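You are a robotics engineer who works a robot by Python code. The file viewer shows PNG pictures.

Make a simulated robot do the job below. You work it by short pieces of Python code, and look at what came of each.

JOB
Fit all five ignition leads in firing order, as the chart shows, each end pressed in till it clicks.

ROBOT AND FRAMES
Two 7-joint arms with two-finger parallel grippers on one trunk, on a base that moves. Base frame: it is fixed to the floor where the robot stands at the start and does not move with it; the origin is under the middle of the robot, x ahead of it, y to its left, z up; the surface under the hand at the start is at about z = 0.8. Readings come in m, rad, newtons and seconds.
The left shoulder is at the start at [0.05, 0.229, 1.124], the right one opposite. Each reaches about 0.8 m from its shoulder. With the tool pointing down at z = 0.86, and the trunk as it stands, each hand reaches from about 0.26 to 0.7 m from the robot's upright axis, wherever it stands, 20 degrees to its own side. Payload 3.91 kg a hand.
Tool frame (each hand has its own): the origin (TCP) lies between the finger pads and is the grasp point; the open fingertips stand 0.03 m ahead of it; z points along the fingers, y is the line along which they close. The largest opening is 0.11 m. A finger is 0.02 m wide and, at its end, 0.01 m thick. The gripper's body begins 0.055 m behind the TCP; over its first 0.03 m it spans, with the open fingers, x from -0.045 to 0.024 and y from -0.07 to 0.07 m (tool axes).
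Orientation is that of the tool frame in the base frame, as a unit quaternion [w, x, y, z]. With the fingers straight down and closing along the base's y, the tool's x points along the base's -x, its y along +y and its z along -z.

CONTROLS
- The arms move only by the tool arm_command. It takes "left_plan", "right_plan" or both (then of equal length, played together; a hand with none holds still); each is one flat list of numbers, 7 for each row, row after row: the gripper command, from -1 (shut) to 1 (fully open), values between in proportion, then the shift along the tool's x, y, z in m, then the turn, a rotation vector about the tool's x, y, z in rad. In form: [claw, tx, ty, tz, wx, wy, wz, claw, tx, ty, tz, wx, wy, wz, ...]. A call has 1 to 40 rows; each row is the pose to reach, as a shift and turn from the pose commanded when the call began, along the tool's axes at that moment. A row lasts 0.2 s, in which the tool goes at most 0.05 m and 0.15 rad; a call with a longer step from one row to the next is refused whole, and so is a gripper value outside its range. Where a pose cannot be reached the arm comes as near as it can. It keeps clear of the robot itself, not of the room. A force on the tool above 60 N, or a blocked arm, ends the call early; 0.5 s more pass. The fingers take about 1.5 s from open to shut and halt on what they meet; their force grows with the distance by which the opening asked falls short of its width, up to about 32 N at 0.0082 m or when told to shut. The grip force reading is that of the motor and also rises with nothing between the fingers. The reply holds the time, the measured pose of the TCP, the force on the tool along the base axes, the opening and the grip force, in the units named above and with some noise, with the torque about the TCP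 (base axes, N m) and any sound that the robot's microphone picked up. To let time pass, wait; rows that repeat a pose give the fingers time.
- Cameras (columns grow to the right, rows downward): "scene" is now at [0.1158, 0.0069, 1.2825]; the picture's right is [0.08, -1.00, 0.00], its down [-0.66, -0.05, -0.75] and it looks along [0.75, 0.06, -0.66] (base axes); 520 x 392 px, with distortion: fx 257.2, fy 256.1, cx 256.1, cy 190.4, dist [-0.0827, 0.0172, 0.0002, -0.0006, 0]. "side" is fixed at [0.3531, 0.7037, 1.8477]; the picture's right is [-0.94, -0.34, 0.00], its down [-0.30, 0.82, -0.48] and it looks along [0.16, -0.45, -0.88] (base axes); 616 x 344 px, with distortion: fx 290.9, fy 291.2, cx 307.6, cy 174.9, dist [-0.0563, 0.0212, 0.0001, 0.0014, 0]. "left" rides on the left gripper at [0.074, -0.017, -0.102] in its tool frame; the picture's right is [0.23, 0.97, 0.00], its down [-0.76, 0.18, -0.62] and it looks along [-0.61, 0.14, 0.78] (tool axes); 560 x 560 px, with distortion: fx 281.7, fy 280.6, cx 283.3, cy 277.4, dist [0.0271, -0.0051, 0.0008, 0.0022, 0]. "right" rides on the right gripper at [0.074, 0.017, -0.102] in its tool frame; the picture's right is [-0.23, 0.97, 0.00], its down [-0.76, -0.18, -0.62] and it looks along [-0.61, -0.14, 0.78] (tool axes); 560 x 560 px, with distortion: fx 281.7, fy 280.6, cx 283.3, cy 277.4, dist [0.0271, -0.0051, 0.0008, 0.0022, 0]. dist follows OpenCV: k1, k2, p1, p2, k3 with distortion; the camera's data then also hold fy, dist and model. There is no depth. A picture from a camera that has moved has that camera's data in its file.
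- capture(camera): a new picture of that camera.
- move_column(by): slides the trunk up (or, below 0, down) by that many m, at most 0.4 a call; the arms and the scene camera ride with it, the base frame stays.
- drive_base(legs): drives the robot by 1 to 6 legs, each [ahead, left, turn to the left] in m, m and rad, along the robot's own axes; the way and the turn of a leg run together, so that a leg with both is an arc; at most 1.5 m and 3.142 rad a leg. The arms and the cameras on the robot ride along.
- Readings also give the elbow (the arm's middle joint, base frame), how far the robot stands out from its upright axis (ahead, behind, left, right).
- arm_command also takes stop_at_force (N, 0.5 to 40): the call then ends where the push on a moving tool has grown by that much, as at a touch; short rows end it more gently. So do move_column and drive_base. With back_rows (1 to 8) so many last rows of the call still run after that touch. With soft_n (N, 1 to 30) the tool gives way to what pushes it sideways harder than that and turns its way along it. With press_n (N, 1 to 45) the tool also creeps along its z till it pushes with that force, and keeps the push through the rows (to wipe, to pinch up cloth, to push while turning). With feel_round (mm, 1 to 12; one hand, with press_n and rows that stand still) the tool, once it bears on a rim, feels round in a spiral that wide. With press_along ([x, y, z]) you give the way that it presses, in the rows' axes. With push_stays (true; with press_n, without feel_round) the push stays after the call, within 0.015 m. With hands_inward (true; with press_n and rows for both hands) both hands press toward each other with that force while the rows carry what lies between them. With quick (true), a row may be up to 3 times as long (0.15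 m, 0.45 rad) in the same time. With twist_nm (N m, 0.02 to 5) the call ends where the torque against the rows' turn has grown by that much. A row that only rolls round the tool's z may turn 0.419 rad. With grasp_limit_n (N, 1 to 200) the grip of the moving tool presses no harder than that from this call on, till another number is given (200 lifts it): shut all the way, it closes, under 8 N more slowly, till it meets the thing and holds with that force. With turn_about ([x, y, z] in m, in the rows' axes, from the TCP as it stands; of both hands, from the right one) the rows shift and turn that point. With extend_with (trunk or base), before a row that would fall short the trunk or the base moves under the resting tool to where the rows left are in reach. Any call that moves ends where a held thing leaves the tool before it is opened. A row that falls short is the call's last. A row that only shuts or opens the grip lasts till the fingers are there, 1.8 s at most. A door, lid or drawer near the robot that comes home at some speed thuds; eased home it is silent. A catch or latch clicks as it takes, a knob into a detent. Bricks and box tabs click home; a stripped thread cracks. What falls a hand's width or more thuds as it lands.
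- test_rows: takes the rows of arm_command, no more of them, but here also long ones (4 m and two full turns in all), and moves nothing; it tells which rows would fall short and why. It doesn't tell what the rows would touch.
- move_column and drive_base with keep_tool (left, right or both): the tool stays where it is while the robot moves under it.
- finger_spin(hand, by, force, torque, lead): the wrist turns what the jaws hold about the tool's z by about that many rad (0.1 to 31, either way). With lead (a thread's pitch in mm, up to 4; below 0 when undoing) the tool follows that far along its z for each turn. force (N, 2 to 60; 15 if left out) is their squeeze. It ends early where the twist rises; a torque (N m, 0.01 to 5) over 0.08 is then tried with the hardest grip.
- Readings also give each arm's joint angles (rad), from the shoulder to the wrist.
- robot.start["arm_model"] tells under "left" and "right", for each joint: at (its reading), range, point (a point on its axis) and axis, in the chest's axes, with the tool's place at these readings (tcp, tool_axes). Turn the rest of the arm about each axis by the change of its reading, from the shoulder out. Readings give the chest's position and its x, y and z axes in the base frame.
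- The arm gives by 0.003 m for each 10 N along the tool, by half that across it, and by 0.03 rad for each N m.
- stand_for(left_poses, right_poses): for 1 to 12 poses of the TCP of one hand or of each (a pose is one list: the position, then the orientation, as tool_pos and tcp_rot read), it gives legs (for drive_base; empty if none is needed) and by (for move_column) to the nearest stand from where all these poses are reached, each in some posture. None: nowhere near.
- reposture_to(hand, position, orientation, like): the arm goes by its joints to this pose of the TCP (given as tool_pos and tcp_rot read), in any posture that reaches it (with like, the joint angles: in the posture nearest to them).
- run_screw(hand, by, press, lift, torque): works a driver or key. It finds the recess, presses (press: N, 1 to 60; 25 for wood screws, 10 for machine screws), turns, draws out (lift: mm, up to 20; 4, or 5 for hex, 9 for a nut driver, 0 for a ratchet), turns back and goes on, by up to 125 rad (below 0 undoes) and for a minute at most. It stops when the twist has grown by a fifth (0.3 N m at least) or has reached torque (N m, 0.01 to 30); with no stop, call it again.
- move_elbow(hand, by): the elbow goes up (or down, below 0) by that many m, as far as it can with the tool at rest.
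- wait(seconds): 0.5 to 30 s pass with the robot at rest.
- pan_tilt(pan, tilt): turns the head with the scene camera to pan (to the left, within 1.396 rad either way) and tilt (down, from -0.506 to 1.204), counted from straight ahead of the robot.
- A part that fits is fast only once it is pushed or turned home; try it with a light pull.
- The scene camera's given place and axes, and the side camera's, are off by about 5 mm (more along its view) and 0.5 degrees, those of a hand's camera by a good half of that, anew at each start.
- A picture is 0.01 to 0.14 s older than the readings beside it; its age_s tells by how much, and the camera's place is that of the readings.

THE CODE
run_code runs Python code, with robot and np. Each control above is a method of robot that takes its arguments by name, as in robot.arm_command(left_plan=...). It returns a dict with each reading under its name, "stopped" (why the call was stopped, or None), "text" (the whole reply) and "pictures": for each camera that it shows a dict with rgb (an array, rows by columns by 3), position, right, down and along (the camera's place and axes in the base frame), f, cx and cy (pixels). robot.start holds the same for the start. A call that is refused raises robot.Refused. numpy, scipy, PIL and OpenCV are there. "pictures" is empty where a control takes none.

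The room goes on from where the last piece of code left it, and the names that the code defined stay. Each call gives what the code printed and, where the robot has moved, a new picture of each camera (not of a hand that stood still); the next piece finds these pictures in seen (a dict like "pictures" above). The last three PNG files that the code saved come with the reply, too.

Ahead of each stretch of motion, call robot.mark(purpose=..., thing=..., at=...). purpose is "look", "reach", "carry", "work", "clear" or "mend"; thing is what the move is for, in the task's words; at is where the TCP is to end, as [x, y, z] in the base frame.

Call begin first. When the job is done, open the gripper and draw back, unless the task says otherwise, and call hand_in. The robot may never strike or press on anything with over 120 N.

Request:
begin()

```text
The code runs in /workdir/runs/start0.
t: 0.0
left_tool_pos: [0.3514, 0.2253, 1.0972]
left_tcp_rot: [0.0, -0.001, 1.0, 0.001]
left_ft_force: [-0.8, 0.2, -0.1]
left_torque: [-0.02, -0.01, 0.0]
left_width: 0.11
left_finger_force: 0.1
left_joint angles: [1.67, 0.953, -1.101, 2.087, -1.223, 2.011, -1.915]
left_elbow: [0.2418, 0.4707, 1.1523]
right_tool_pos: [0.4027, -0.1096, 1.1925]
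right_tcp_rot: [0.0, 0.0, 1.0, 0.0]
right_ft_force: [0.0, -0.1, -0.4]
right_torque: [0.02, 0.01, -0.02]
right_width: 0.1101
right_finger_force: 0.1
right_joint angles: [2.107, 0.511, -1.435, 1.6, -1.063, 1.929, -1.923]
right_elbow: [0.2882, -0.3627, 1.2677]
trunk travel left (down, up): [-0.344, 0.159]
robot x, y, heading: [0.0029, 0.0001, 0.002]
stands out: [0.447, 0.295, 0.54, 0.427]
chest position: [0.0002, -0.0001, 1.1238]
chest axes: [[1.0, 0.0, 0.0], [0.0, 1.0, 0.0], [0.0, 0.0, 1.0]]
head pan, tilt: [0.08, 0.719]
at 0 s; pictures: scene, right, left, side
```

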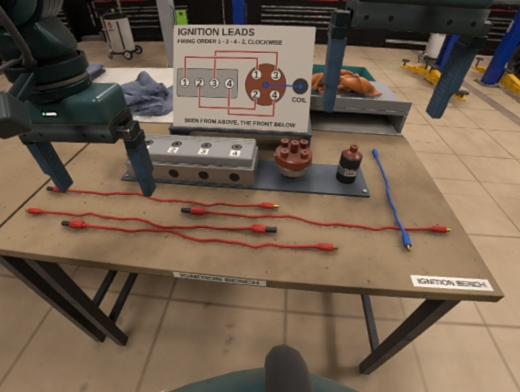

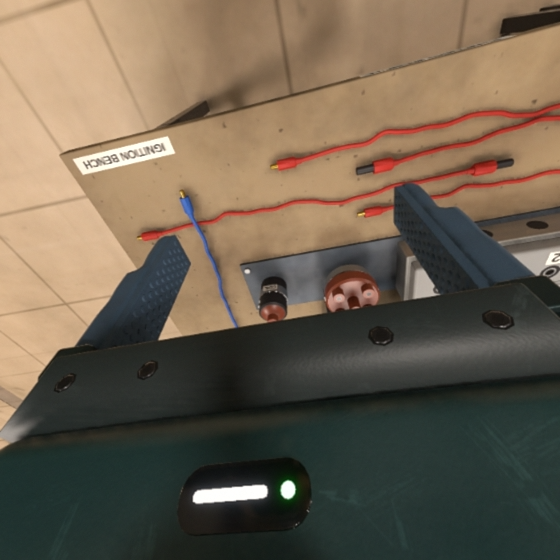

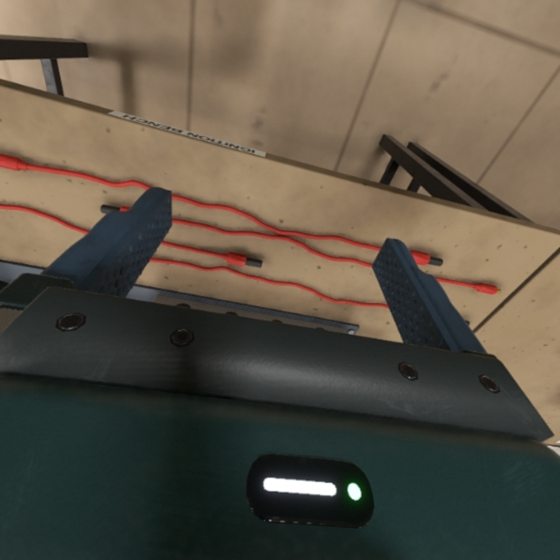

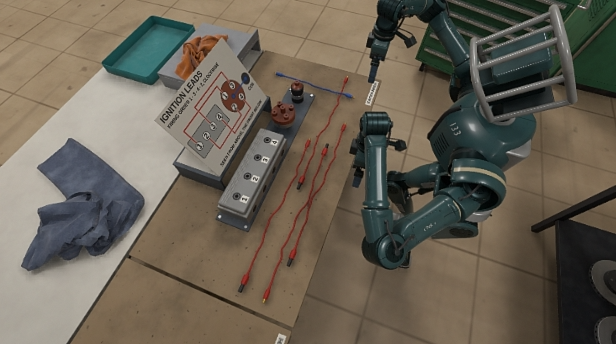

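```python
from PIL import Image
import cv2
S=robot.start
print(S.keys())
for k,p in S['pictures'].items():
    print(k,{a:(b if a!='rgb' else b.shape) for a,b in p.items()})
def zoom(p,box,s,name):
    im=Image.fromarray(p['rgb'] if isinstance(p,dict) else p).crop(box)
    im=im.resize((int(im.width*s),int(im.height*s)),Image.BICUBIC); im.save(name)
P0=S['pictures']
zoom(P0['scene'],(160,15,330,145),7,'a.png')
zoom(P0['scene'],(110,120,400,210),5,'b.png')
zoom(P0['side'],(200,60,380,320),5,'c.png')
print(S['arm_model'])
```

```text
dict_keys(['stopped', 'text', 't', 'left_tool_pos', 'left_tcp_rot', 'left_ft_force', 'left_torque', 'left_width', 'left_finger_force', 'left_joint angles', 'left_elbow', 'right_tool_pos', 'right_tcp_rot', 'right_ft_force', 'right_torque', 'right_width', 'right_finger_force', 'right_joint angles', 'right_elbow', 'trunk travel left (down, up)', 'robot x, y, heading', 'stands out', 'chest position', 'chest axes', 'head pan, tilt', 'pictures', 'arm_model'])
scene {'position': array([0.1158, 0.0069, 1.2825]), 'right': array([ 0.0795, -0.9968,  0.    ]), 'down': array([-0.6572, -0.0524, -0.7519]), 'along': array([ 0.7495,  0.0597, -0.6593]), 'f': 257.2, 'cx': 256.1, 'cy': 190.4, 'fy': 256.1, 'dist': array([-0.0827,  0.0172,  0.0002, -0.0006,  0.    ]), 'model': 'radial', 'age_s': 0.021, 'rgb': (392, 520, 3)}
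right {'position': array([ 0.3288, -0.0924,  1.296 ]), 'right': array([ 2.291e-01,  9.733e-01, -6.000e-04]), 'down': array([ 0.7608, -0.1787,  0.6239]), 'along': array([ 0.6071, -0.1434, -0.7815]), 'f': 281.7, 'cx': 283.3, 'cy': 277.4, 'fy': 280.6, 'dist': array([ 0.0271, -0.0051,  0.0008,  0.0022,  0.    ]), 'model': 'radial', 'age_s': 0.031, 'rgb': (560, 560, 3)}
left {'position': array([0.2774, 0.2082, 1.1988]), 'right': array([-0.2276,  0.9737, -0.0021]), 'down': array([0.7609, 0.1792, 0.6236]), 'along': array([ 0.6077,  0.1403, -0.7818]), 'f': 281.7, 'cx': 283.3, 'cy': 277.4, 'fy': 280.6, 'dist': array([ 0.0271, -0.0051,  0.0008,  0.0022,  0.    ]), 'model': 'radial', 'age_s': 0.026, 'rgb': (560, 560, 3)}
side {'position': array([0.3531, 0.7037, 1.8477]), 'right': array([-0.9406, -0.3395,  0.    ]), 'down': array([-0.2974,  0.824 , -0.4823]), 'along': array([ 0.1637, -0.4536, -0.876 ]), 'f': 290.9, 'cx': 307.6, 'cy': 174.9, 'fy': 291.2, 'dist': array([-0.0563,  0.0212,  0.0001,  0.0014,  0.    ]), 'model': 'radial', 'age_s': 0.078, 'rgb': (344, 616, 3)}
{'left': {'at': [1.67063, 0.95295, -1.10148, 2.08672, -1.22348, 2.00992, -1.91445], 'range': [[-1.15192, 2.96706], [-0.40143, 2.56563], [-2.56563, 2.56563], [0.03491, 2.51327], [-2.86234, 2.86234], [-2.00713, 2.00713], [-3.00197, 3.00197]], 'point': [[0.05, 0.1646, 0.0], [0.05, 0.229, 0.0], [0.1036, 0.3048, 0.0054], [0.2422, 0.4714, 0.0284], [0.2883, 0.3987, 0.0754], [0.3506, 0.225, 0.1623], [0.3507, 0.2249, 0.1073]], 'axis': [[0.0, -1.0, 0.0], [-0.0997, 0.0, 0.995], [-0.5764, -0.8151, -0.0578], [0.4558, -0.262, -0.8507], [-0.3056, 0.8516, -0.426], [0.9412, 0.3378, 0.0001], [-0.0004, 0.0008, 1.0]], 'slides': [False, False, False, False, False, False, False], 'tcp': [0.3507, 0.2248, -0.0277], 'tool_axes': [[-1.0, -0.0009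, -0.0004], [-0.0009, 1.0, -0.0008], [0.0004, -0.0008, -1.0]]}, 'right': {'at': [2.10661, 0.51103, -1.43501, 1.60047, -1.06273, 1.92841, -1.92405], 'range': [[-1.15192, 2.96706], [-0.40143, 2.56563], [-2.56563, 2.56563], [0.03491, 2.51327], [-2.86234, 2.86234], [-2.00713, 2.00713], [-3.00197, 3.00197]], 'point': [[0.05, -0.1646, 0.0], [0.05, -0.229, 0.0], [0.1198, -0.2745, 0.0414], [0.2895, -0.3633, 0.1453], [0.3359, -0.2883, 0.1881], [0.4022, -0.1091, 0.2596], [0.4022, -0.1091, 0.2046]], 'axis': [[0.0, -1.0, 0.0], [0.5105, 0.0, -0.8599], [0.75, -0.489, 0.4453], [-0.5627, -0.1181, 0.8182], [0.3251, 0.8783, 0.3504], [-0.9378, 0.3473, -0.0003], [0.0004, 0.0002, -1.0]], 'slides': [False, False, False, False, False, False, False], 'tcp': [0.4023, -0.109, 0.0696], 'tool_axes': [[-1.0, 0.0013, -0.0004], [0.0013, 1.0, 0.0002], [0.0004, 0.0002, -1.0]]}}
at 0 s; pictures: a.png, b.png, c.png
```

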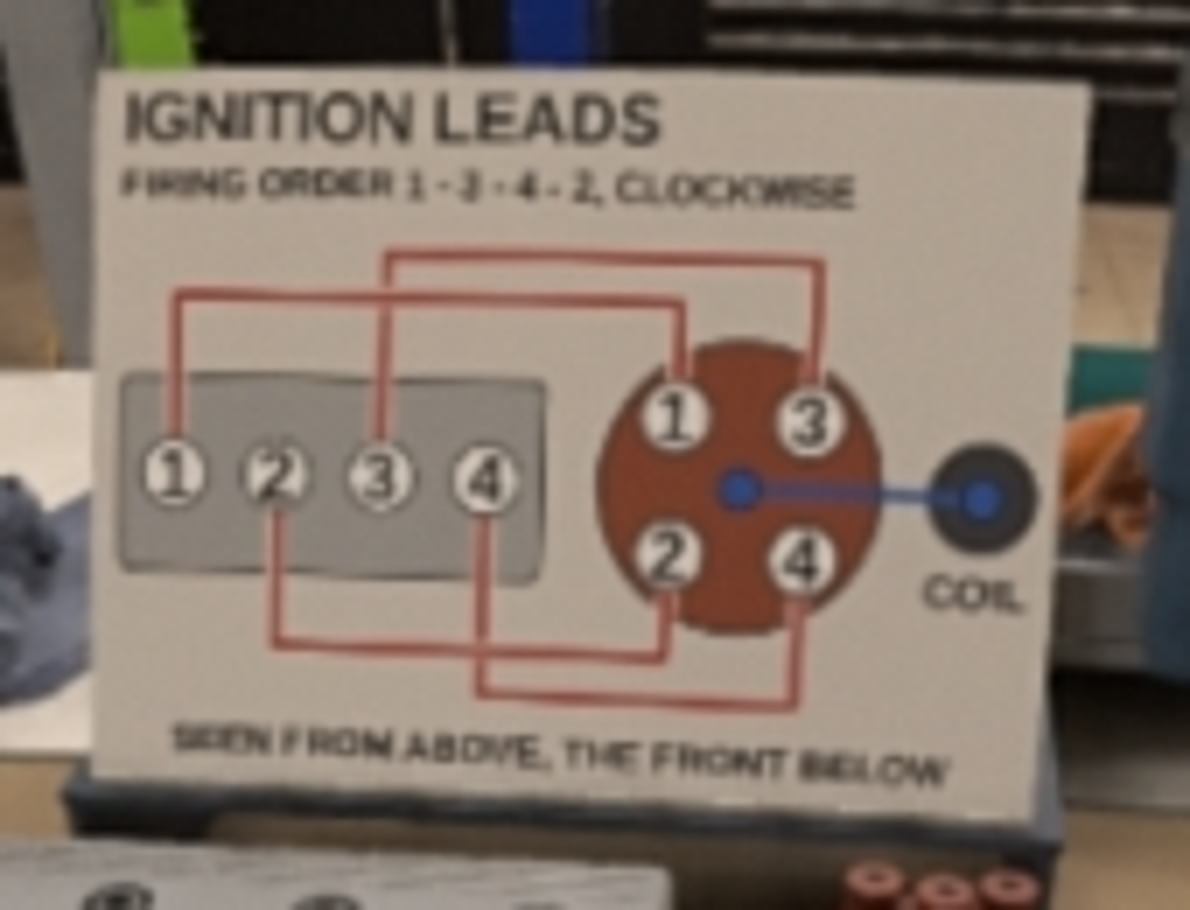

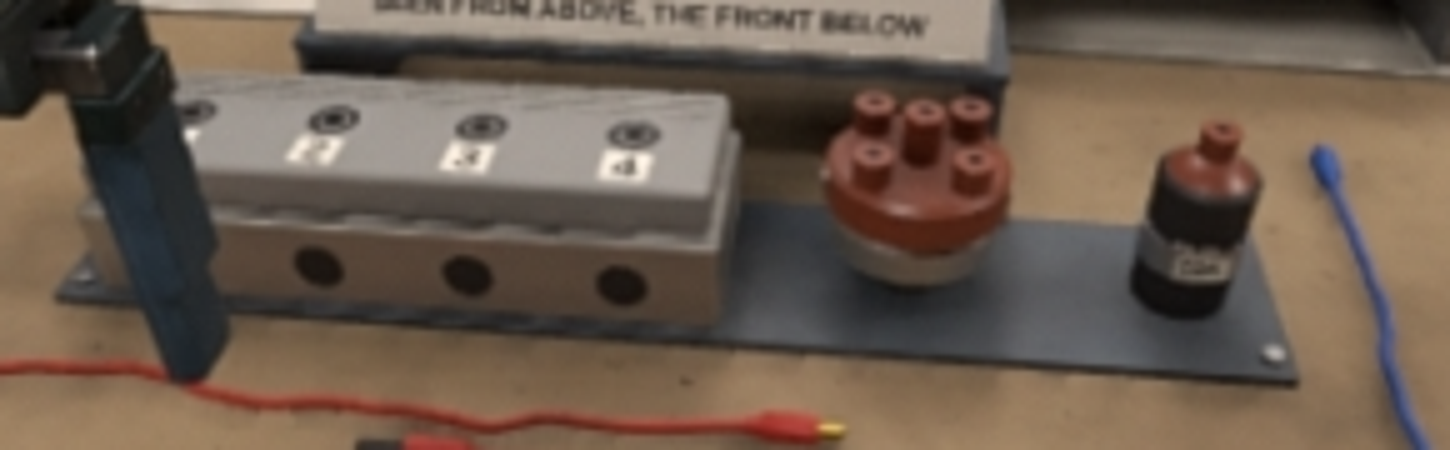

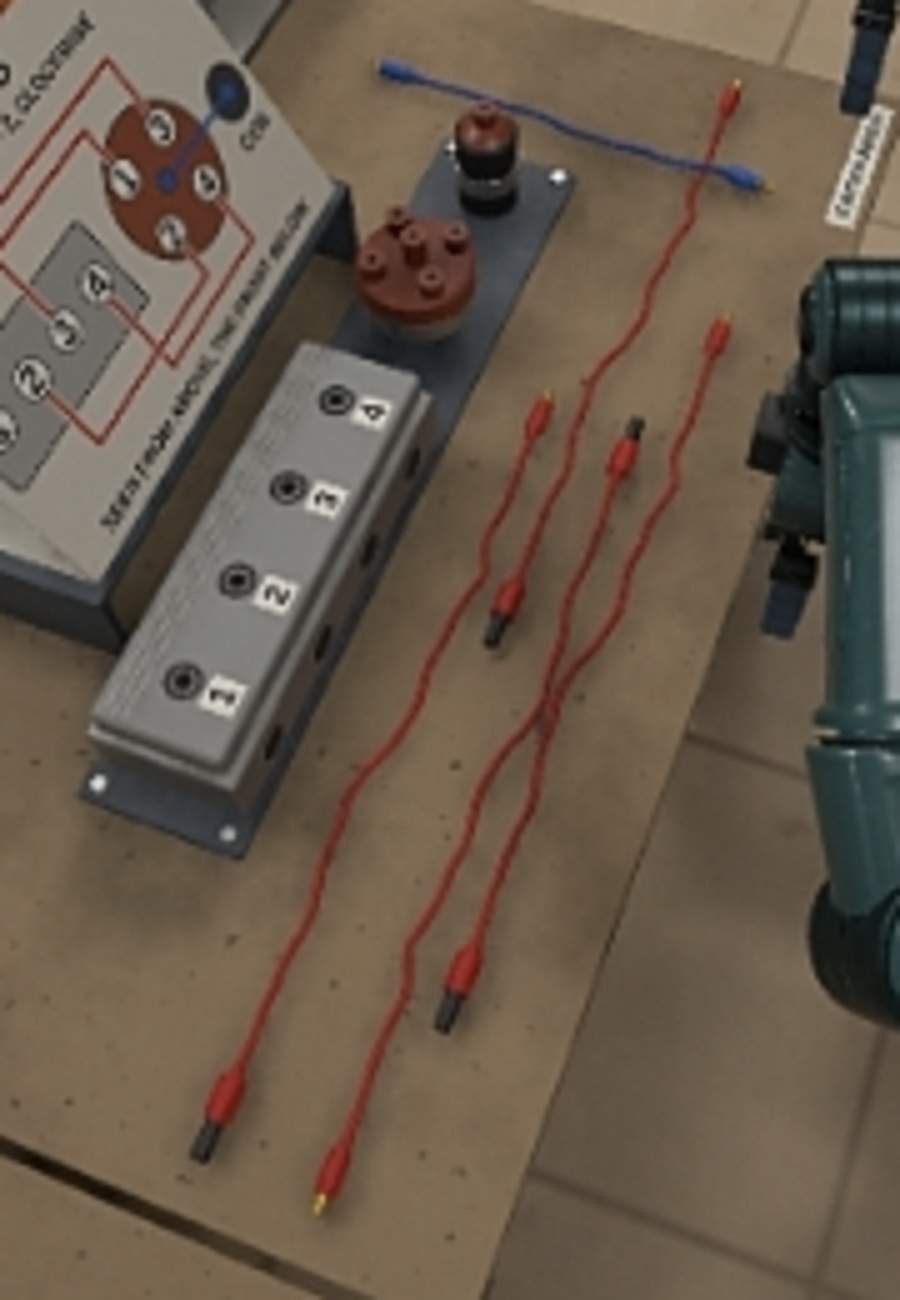

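```python
def avgcap(cam,n=6):
    acc=[];p=None
    for i in range(n):
        r=robot.capture(camera=cam)
        p=r['pictures'][cam]; acc.append(p['rgb'].astype(np.float32))
    q=dict(p); q['rgb']=np.clip(np.mean(acc,0)+.5,0,255).astype(np.uint8); return q
A0={c:avgcap(c) for c in ['scene','side','left','right']}
print(robot.capture(camera='scene')['text'])
zoom(A0['right'],(120,90,560,340),3.3,'a.png')
zoom(A0['left'],(0,130,520,340),3,'b.png')
zoom(A0['scene'],(10,130,470,270),3.4,'c.png')
```

```text
taken
at 0 s; pictures: a.png, b.png, c.png
```

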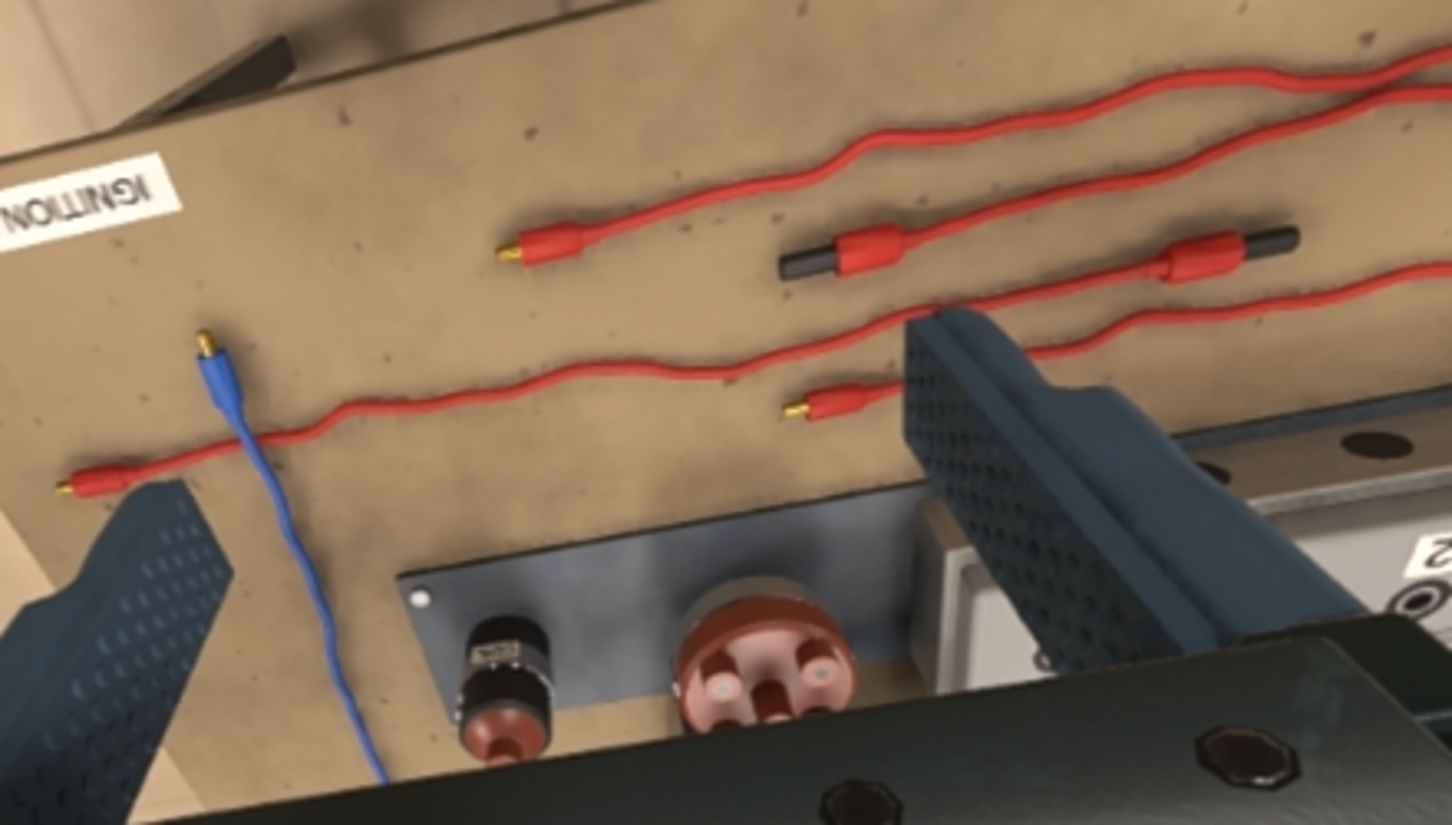

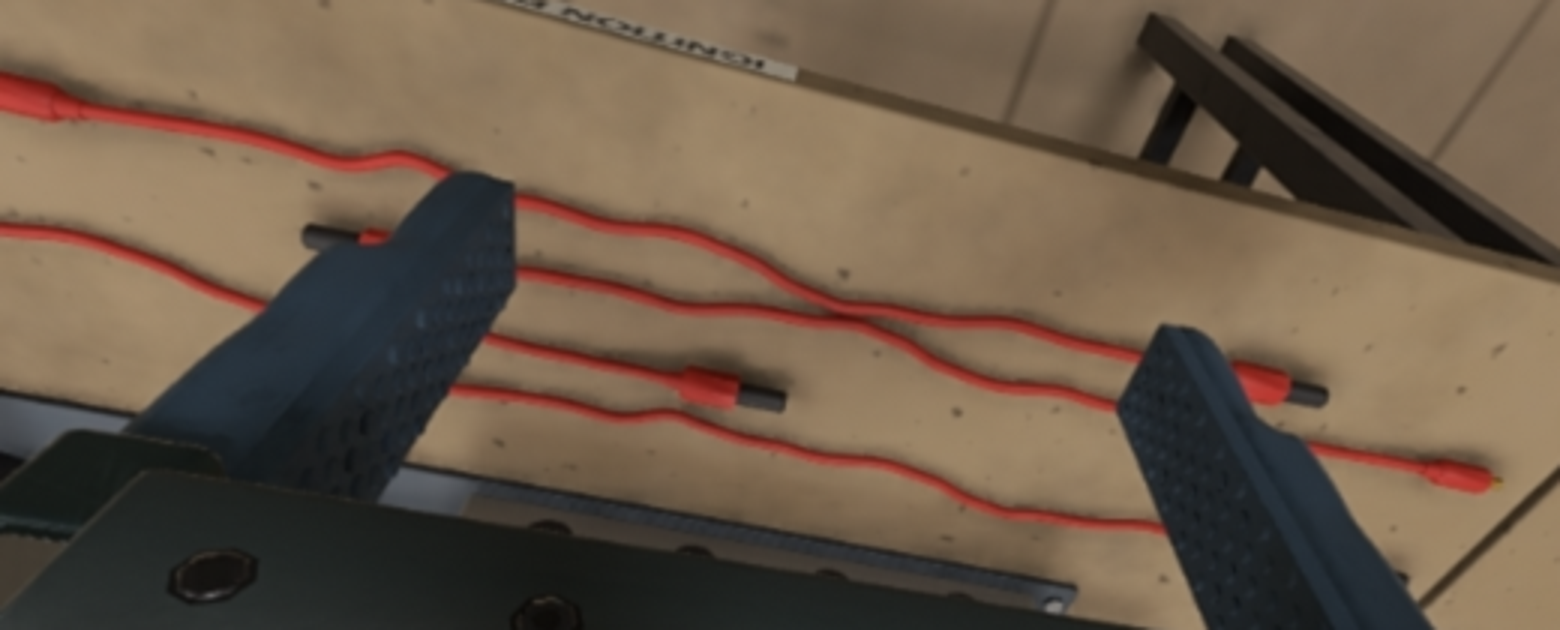

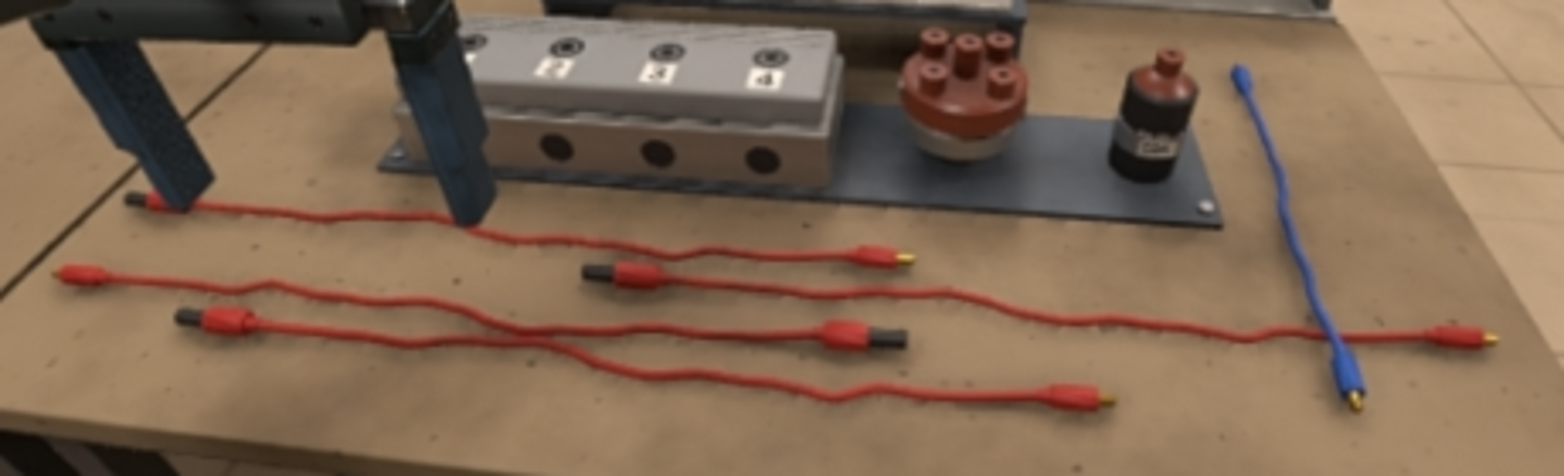

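```python
from scipy.spatial.transform import Rotation as Rot
from scipy.optimize import least_squares
from PIL import ImageDraw
def Kof(p): return np.array([[p['f'],0,p['cx']],[0,p.get('fy',p['f']),p['cy']],[0,0,1.]])
def Rof(p):
    M=np.array([p['right'],p['down'],p['along']],float).T
    u,s,vt=np.linalg.svd(M); return u@vt
def ray(p,uv):
    n=cv2.undistortPointsIter(np.array([[uv]],float),Kof(p),np.array(p['dist'],float),None,None,(3,50,1e-9))[0,0]
    d=Rof(p)@np.array([n[0],n[1],1]); return np.array(p['position'],float),d/np.linalg.norm(d)
def proj(p,X):
    X=np.atleast_2d(np.array(X,float)); c=(X-p['position'])@Rof(p)
    uv,_=cv2.projectPoints(c,np.zeros(3),np.zeros(3),Kof(p),np.array(p['dist'],float)); return uv[:,0].squeeze()
def onz(p,uv,z):
    o,d=ray(p,uv); return o+d*(z-o[2])/d[2]
def tri(obs):
    A=np.zeros((3,3));b=np.zeros(3)
    for p,uv in obs:
        o,d=ray(p,uv);M=np.eye(3)-np.outer(d,d);A+=M;b+=M@o
    X=np.linalg.solve(A,b); return X,[np.round(proj(p,X)-uv,1) for p,uv in obs]
def gz(p,box,s,name=None,step=10,pts=None):
    im=Image.fromarray(p['rgb']).crop(box); im=im.resize((int(im.width*s),int(im.height*s)),Image.BICUBIC)
    d=ImageDraw.Draw(im)
    for u in range((box[0]//step+1)*step,box[2],step):
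        x=(u+.5-box[0])*s; d.line([(x,0),(x,8)],fill='yellow'); d.text((x+2,8),str(u),fill='yellow')
        for v in range((box[1]//step+1)*step,box[3],step):
            y=(v+.5-box[1])*s; d.point([(x,y),(x+1,y),(x,y+1),(x-1,y),(x,y-1)],fill='cyan')
    for v in range((box[1]//step+1)*step,box[3],step):
        y=(v+.5-box[1])*s; d.line([(0,y),(8,y)],fill='yellow'); d.text((10,y-5),str(v),fill='yellow')
    if pts is not None:
        for u,v in np.atleast_2d(pts):
            x=(u+.5-box[0])*s;y=(v+.5-box[1])*s; d.ellipse([x-1.5,y-1.5,x+1.5,y+1.5],fill='lime')
    if name: im.save(name)
    return im
np.set_printoptions(precision=4,suppress=True,linewidth=160)
gz(A0['scene'],(260,130,380,205),12,'a.png')
gz(A0['side'],(210,70,325,235),8,'b.png')
gz(A0['right'],(230,235,400,330),9,'c.png')
```

```text
at 0 s; pictures: a.png, b.png, c.png
```

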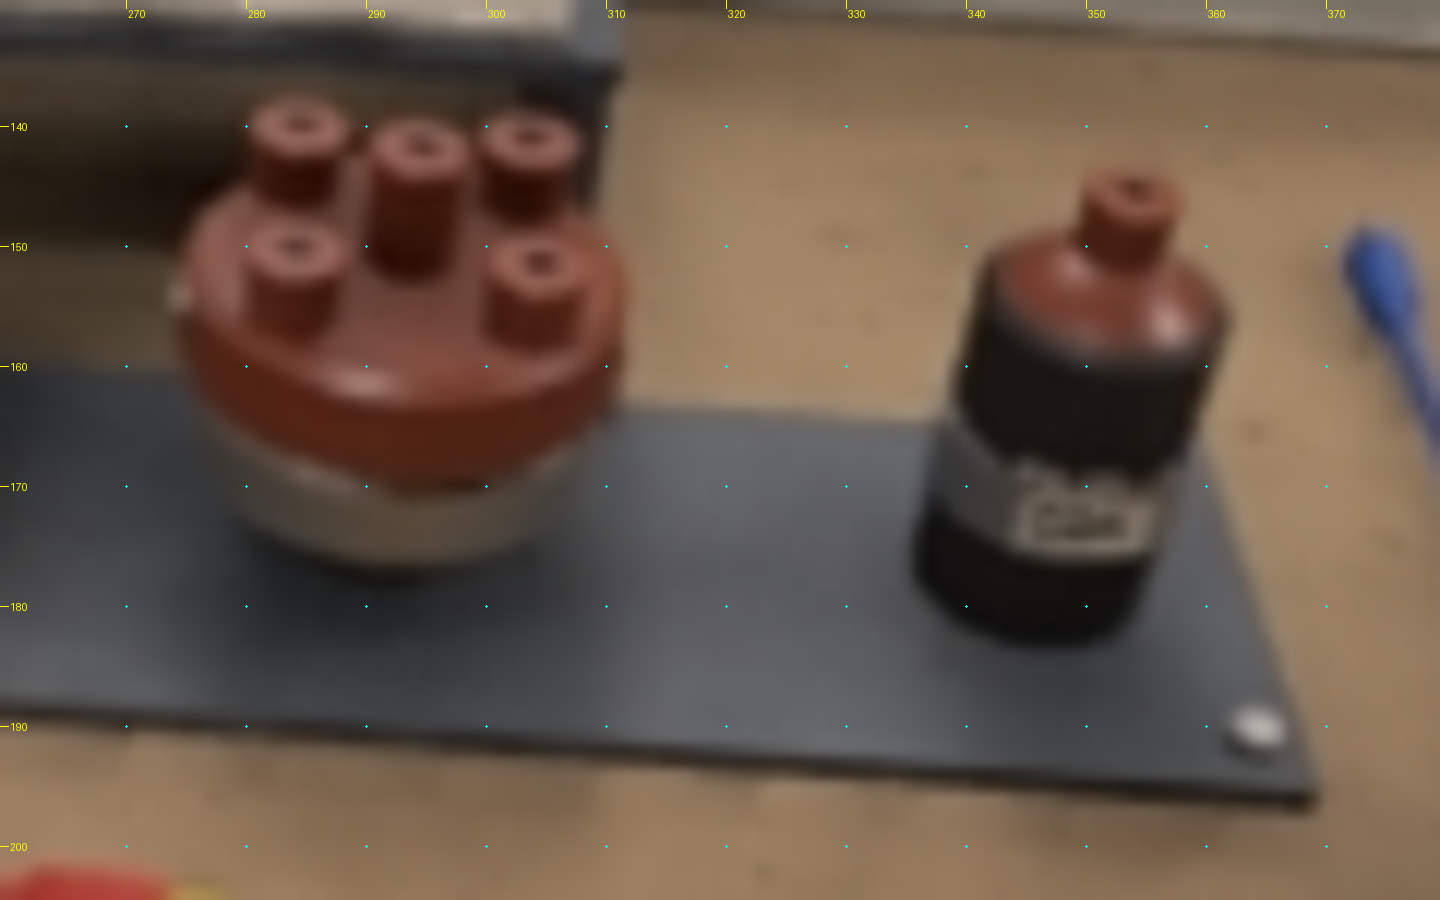

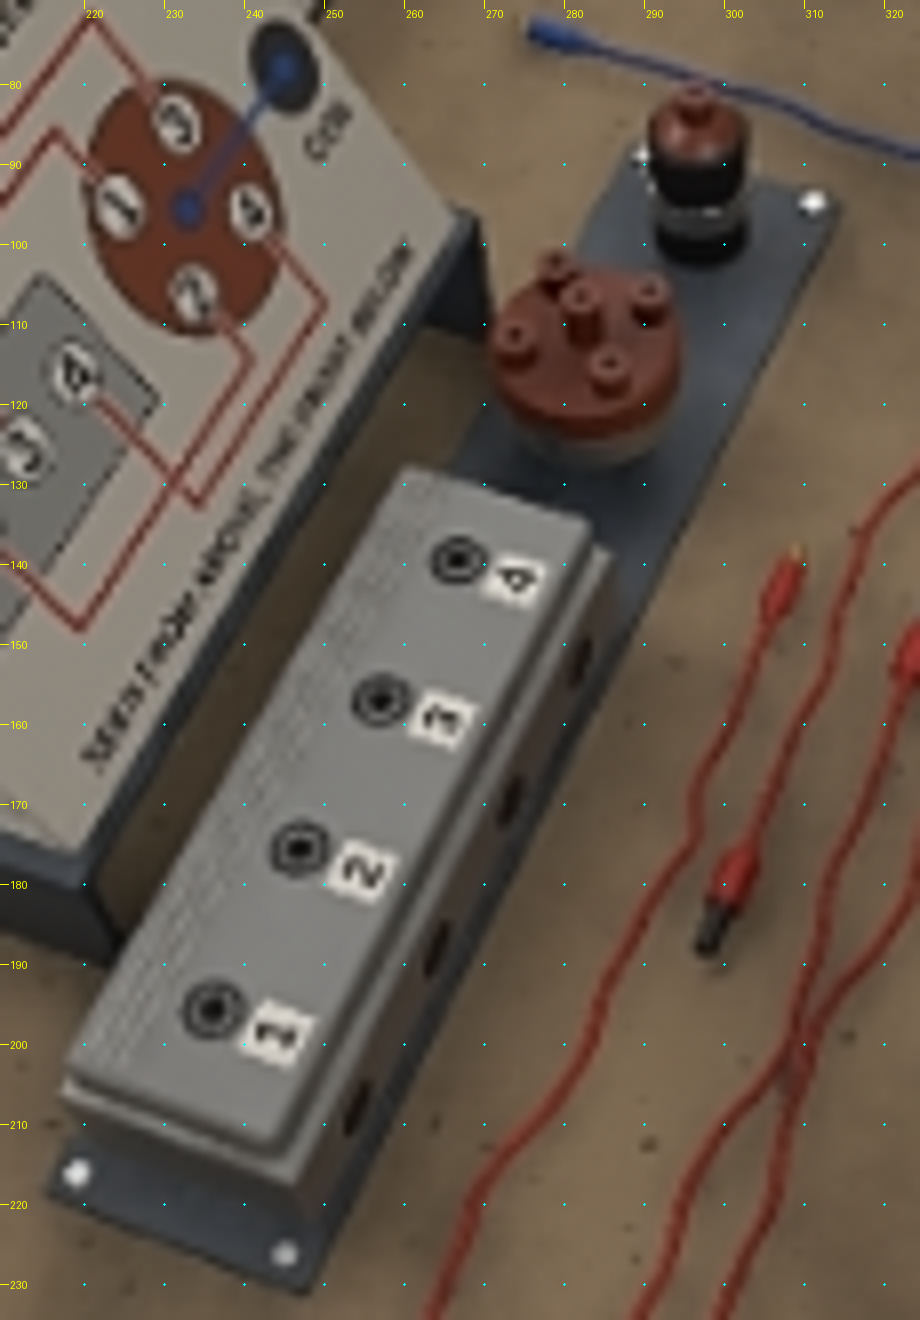

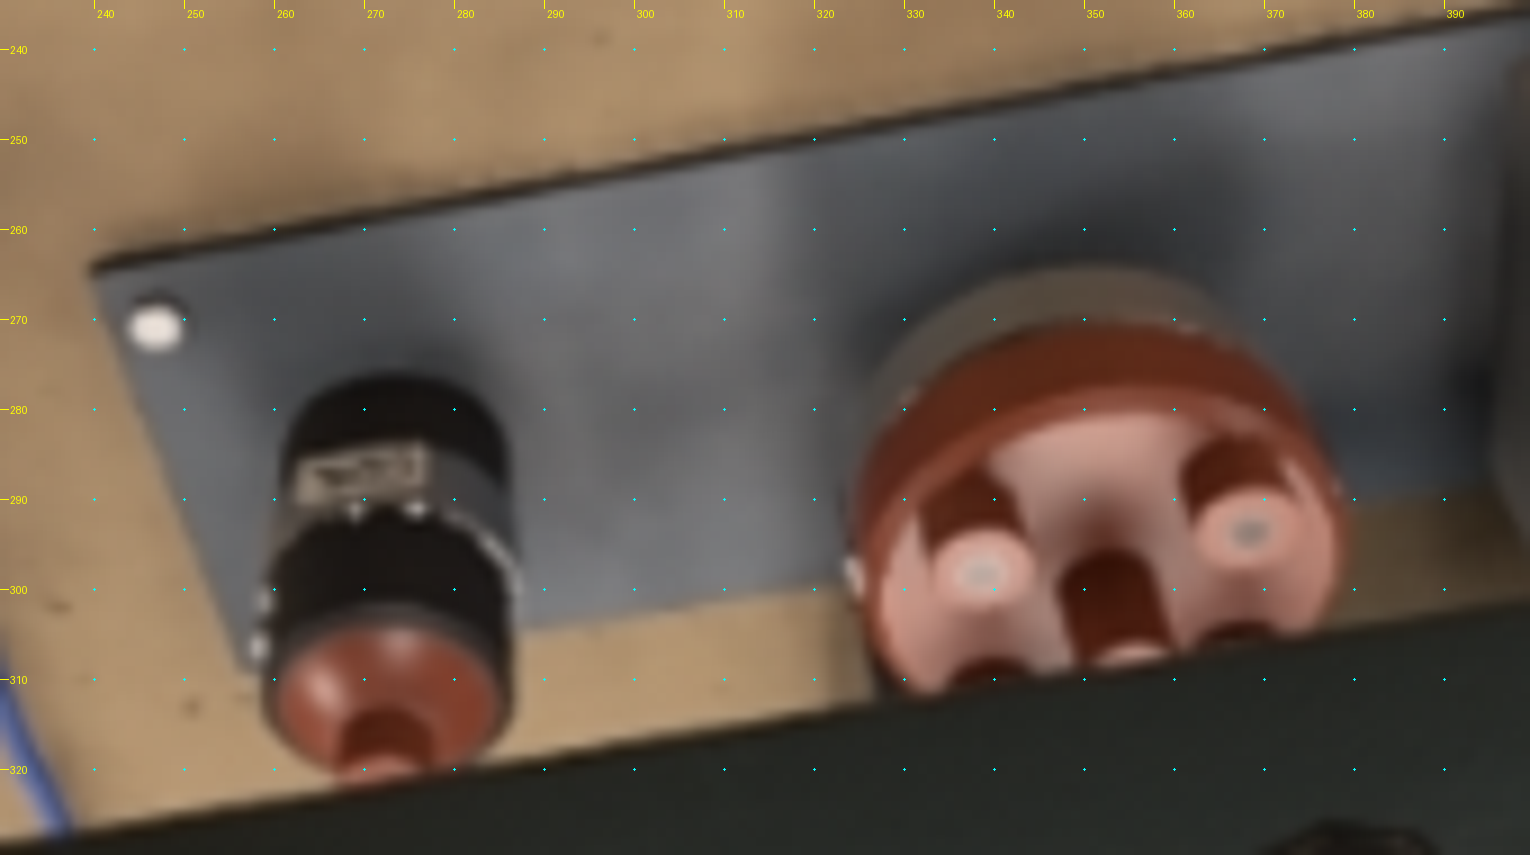

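```python
def sheet(items,name,half=(22,14),s=11,cols=3,step=10):
    ims=[]
    for it in items:
        p,c=it[0],it[1]
        c=(int(round(c[0])),int(round(c[1])))
        ims.append(gz(p,(c[0]-half[0],c[1]-half[1],c[0]+half[0],c[1]+half[1]),s,step=step,pts=it[2] if len(it)>2 else None))
    w,h=ims[0].size; rows=(len(ims)+cols-1)//cols
    out=Image.new('RGB',((w+4)*cols,(h+4)*rows))
    for i,im in enumerate(ims): out.paste(im,((i%cols)*(w+4),(i//cols)*(h+4)))
    out.save(name)
sc,sd,lf,rt=A0['scene'],A0['side'],A0['left'],A0['right']
sheet([(sc,c) for c in [(54,189),(269,205),(193,210),(440,229),(264,229),(34,211),(73,224),(327,247),(375,153),(407,242),(162,143),(222,146)]],'a.png')
sheet([(sd,c) for c in [(243,283),(308,143),(300,182),(346,80),(325,150),(266,296),(291,258),(343,128),(279,74),(349,96)]],'b.png')
sheet([(rt,c) for c in [(285,164),(376,166),(494,166),(372,212),(149,236),(186,203),(549,272),(440,290)]]+[(lf,c) for c in [(244,260),(428,259),(488,289),(351,331)]],'c.png',half=(24,16),s=10)
```

```text
at 0 s; pictures: a.png, b.png, c.png
```

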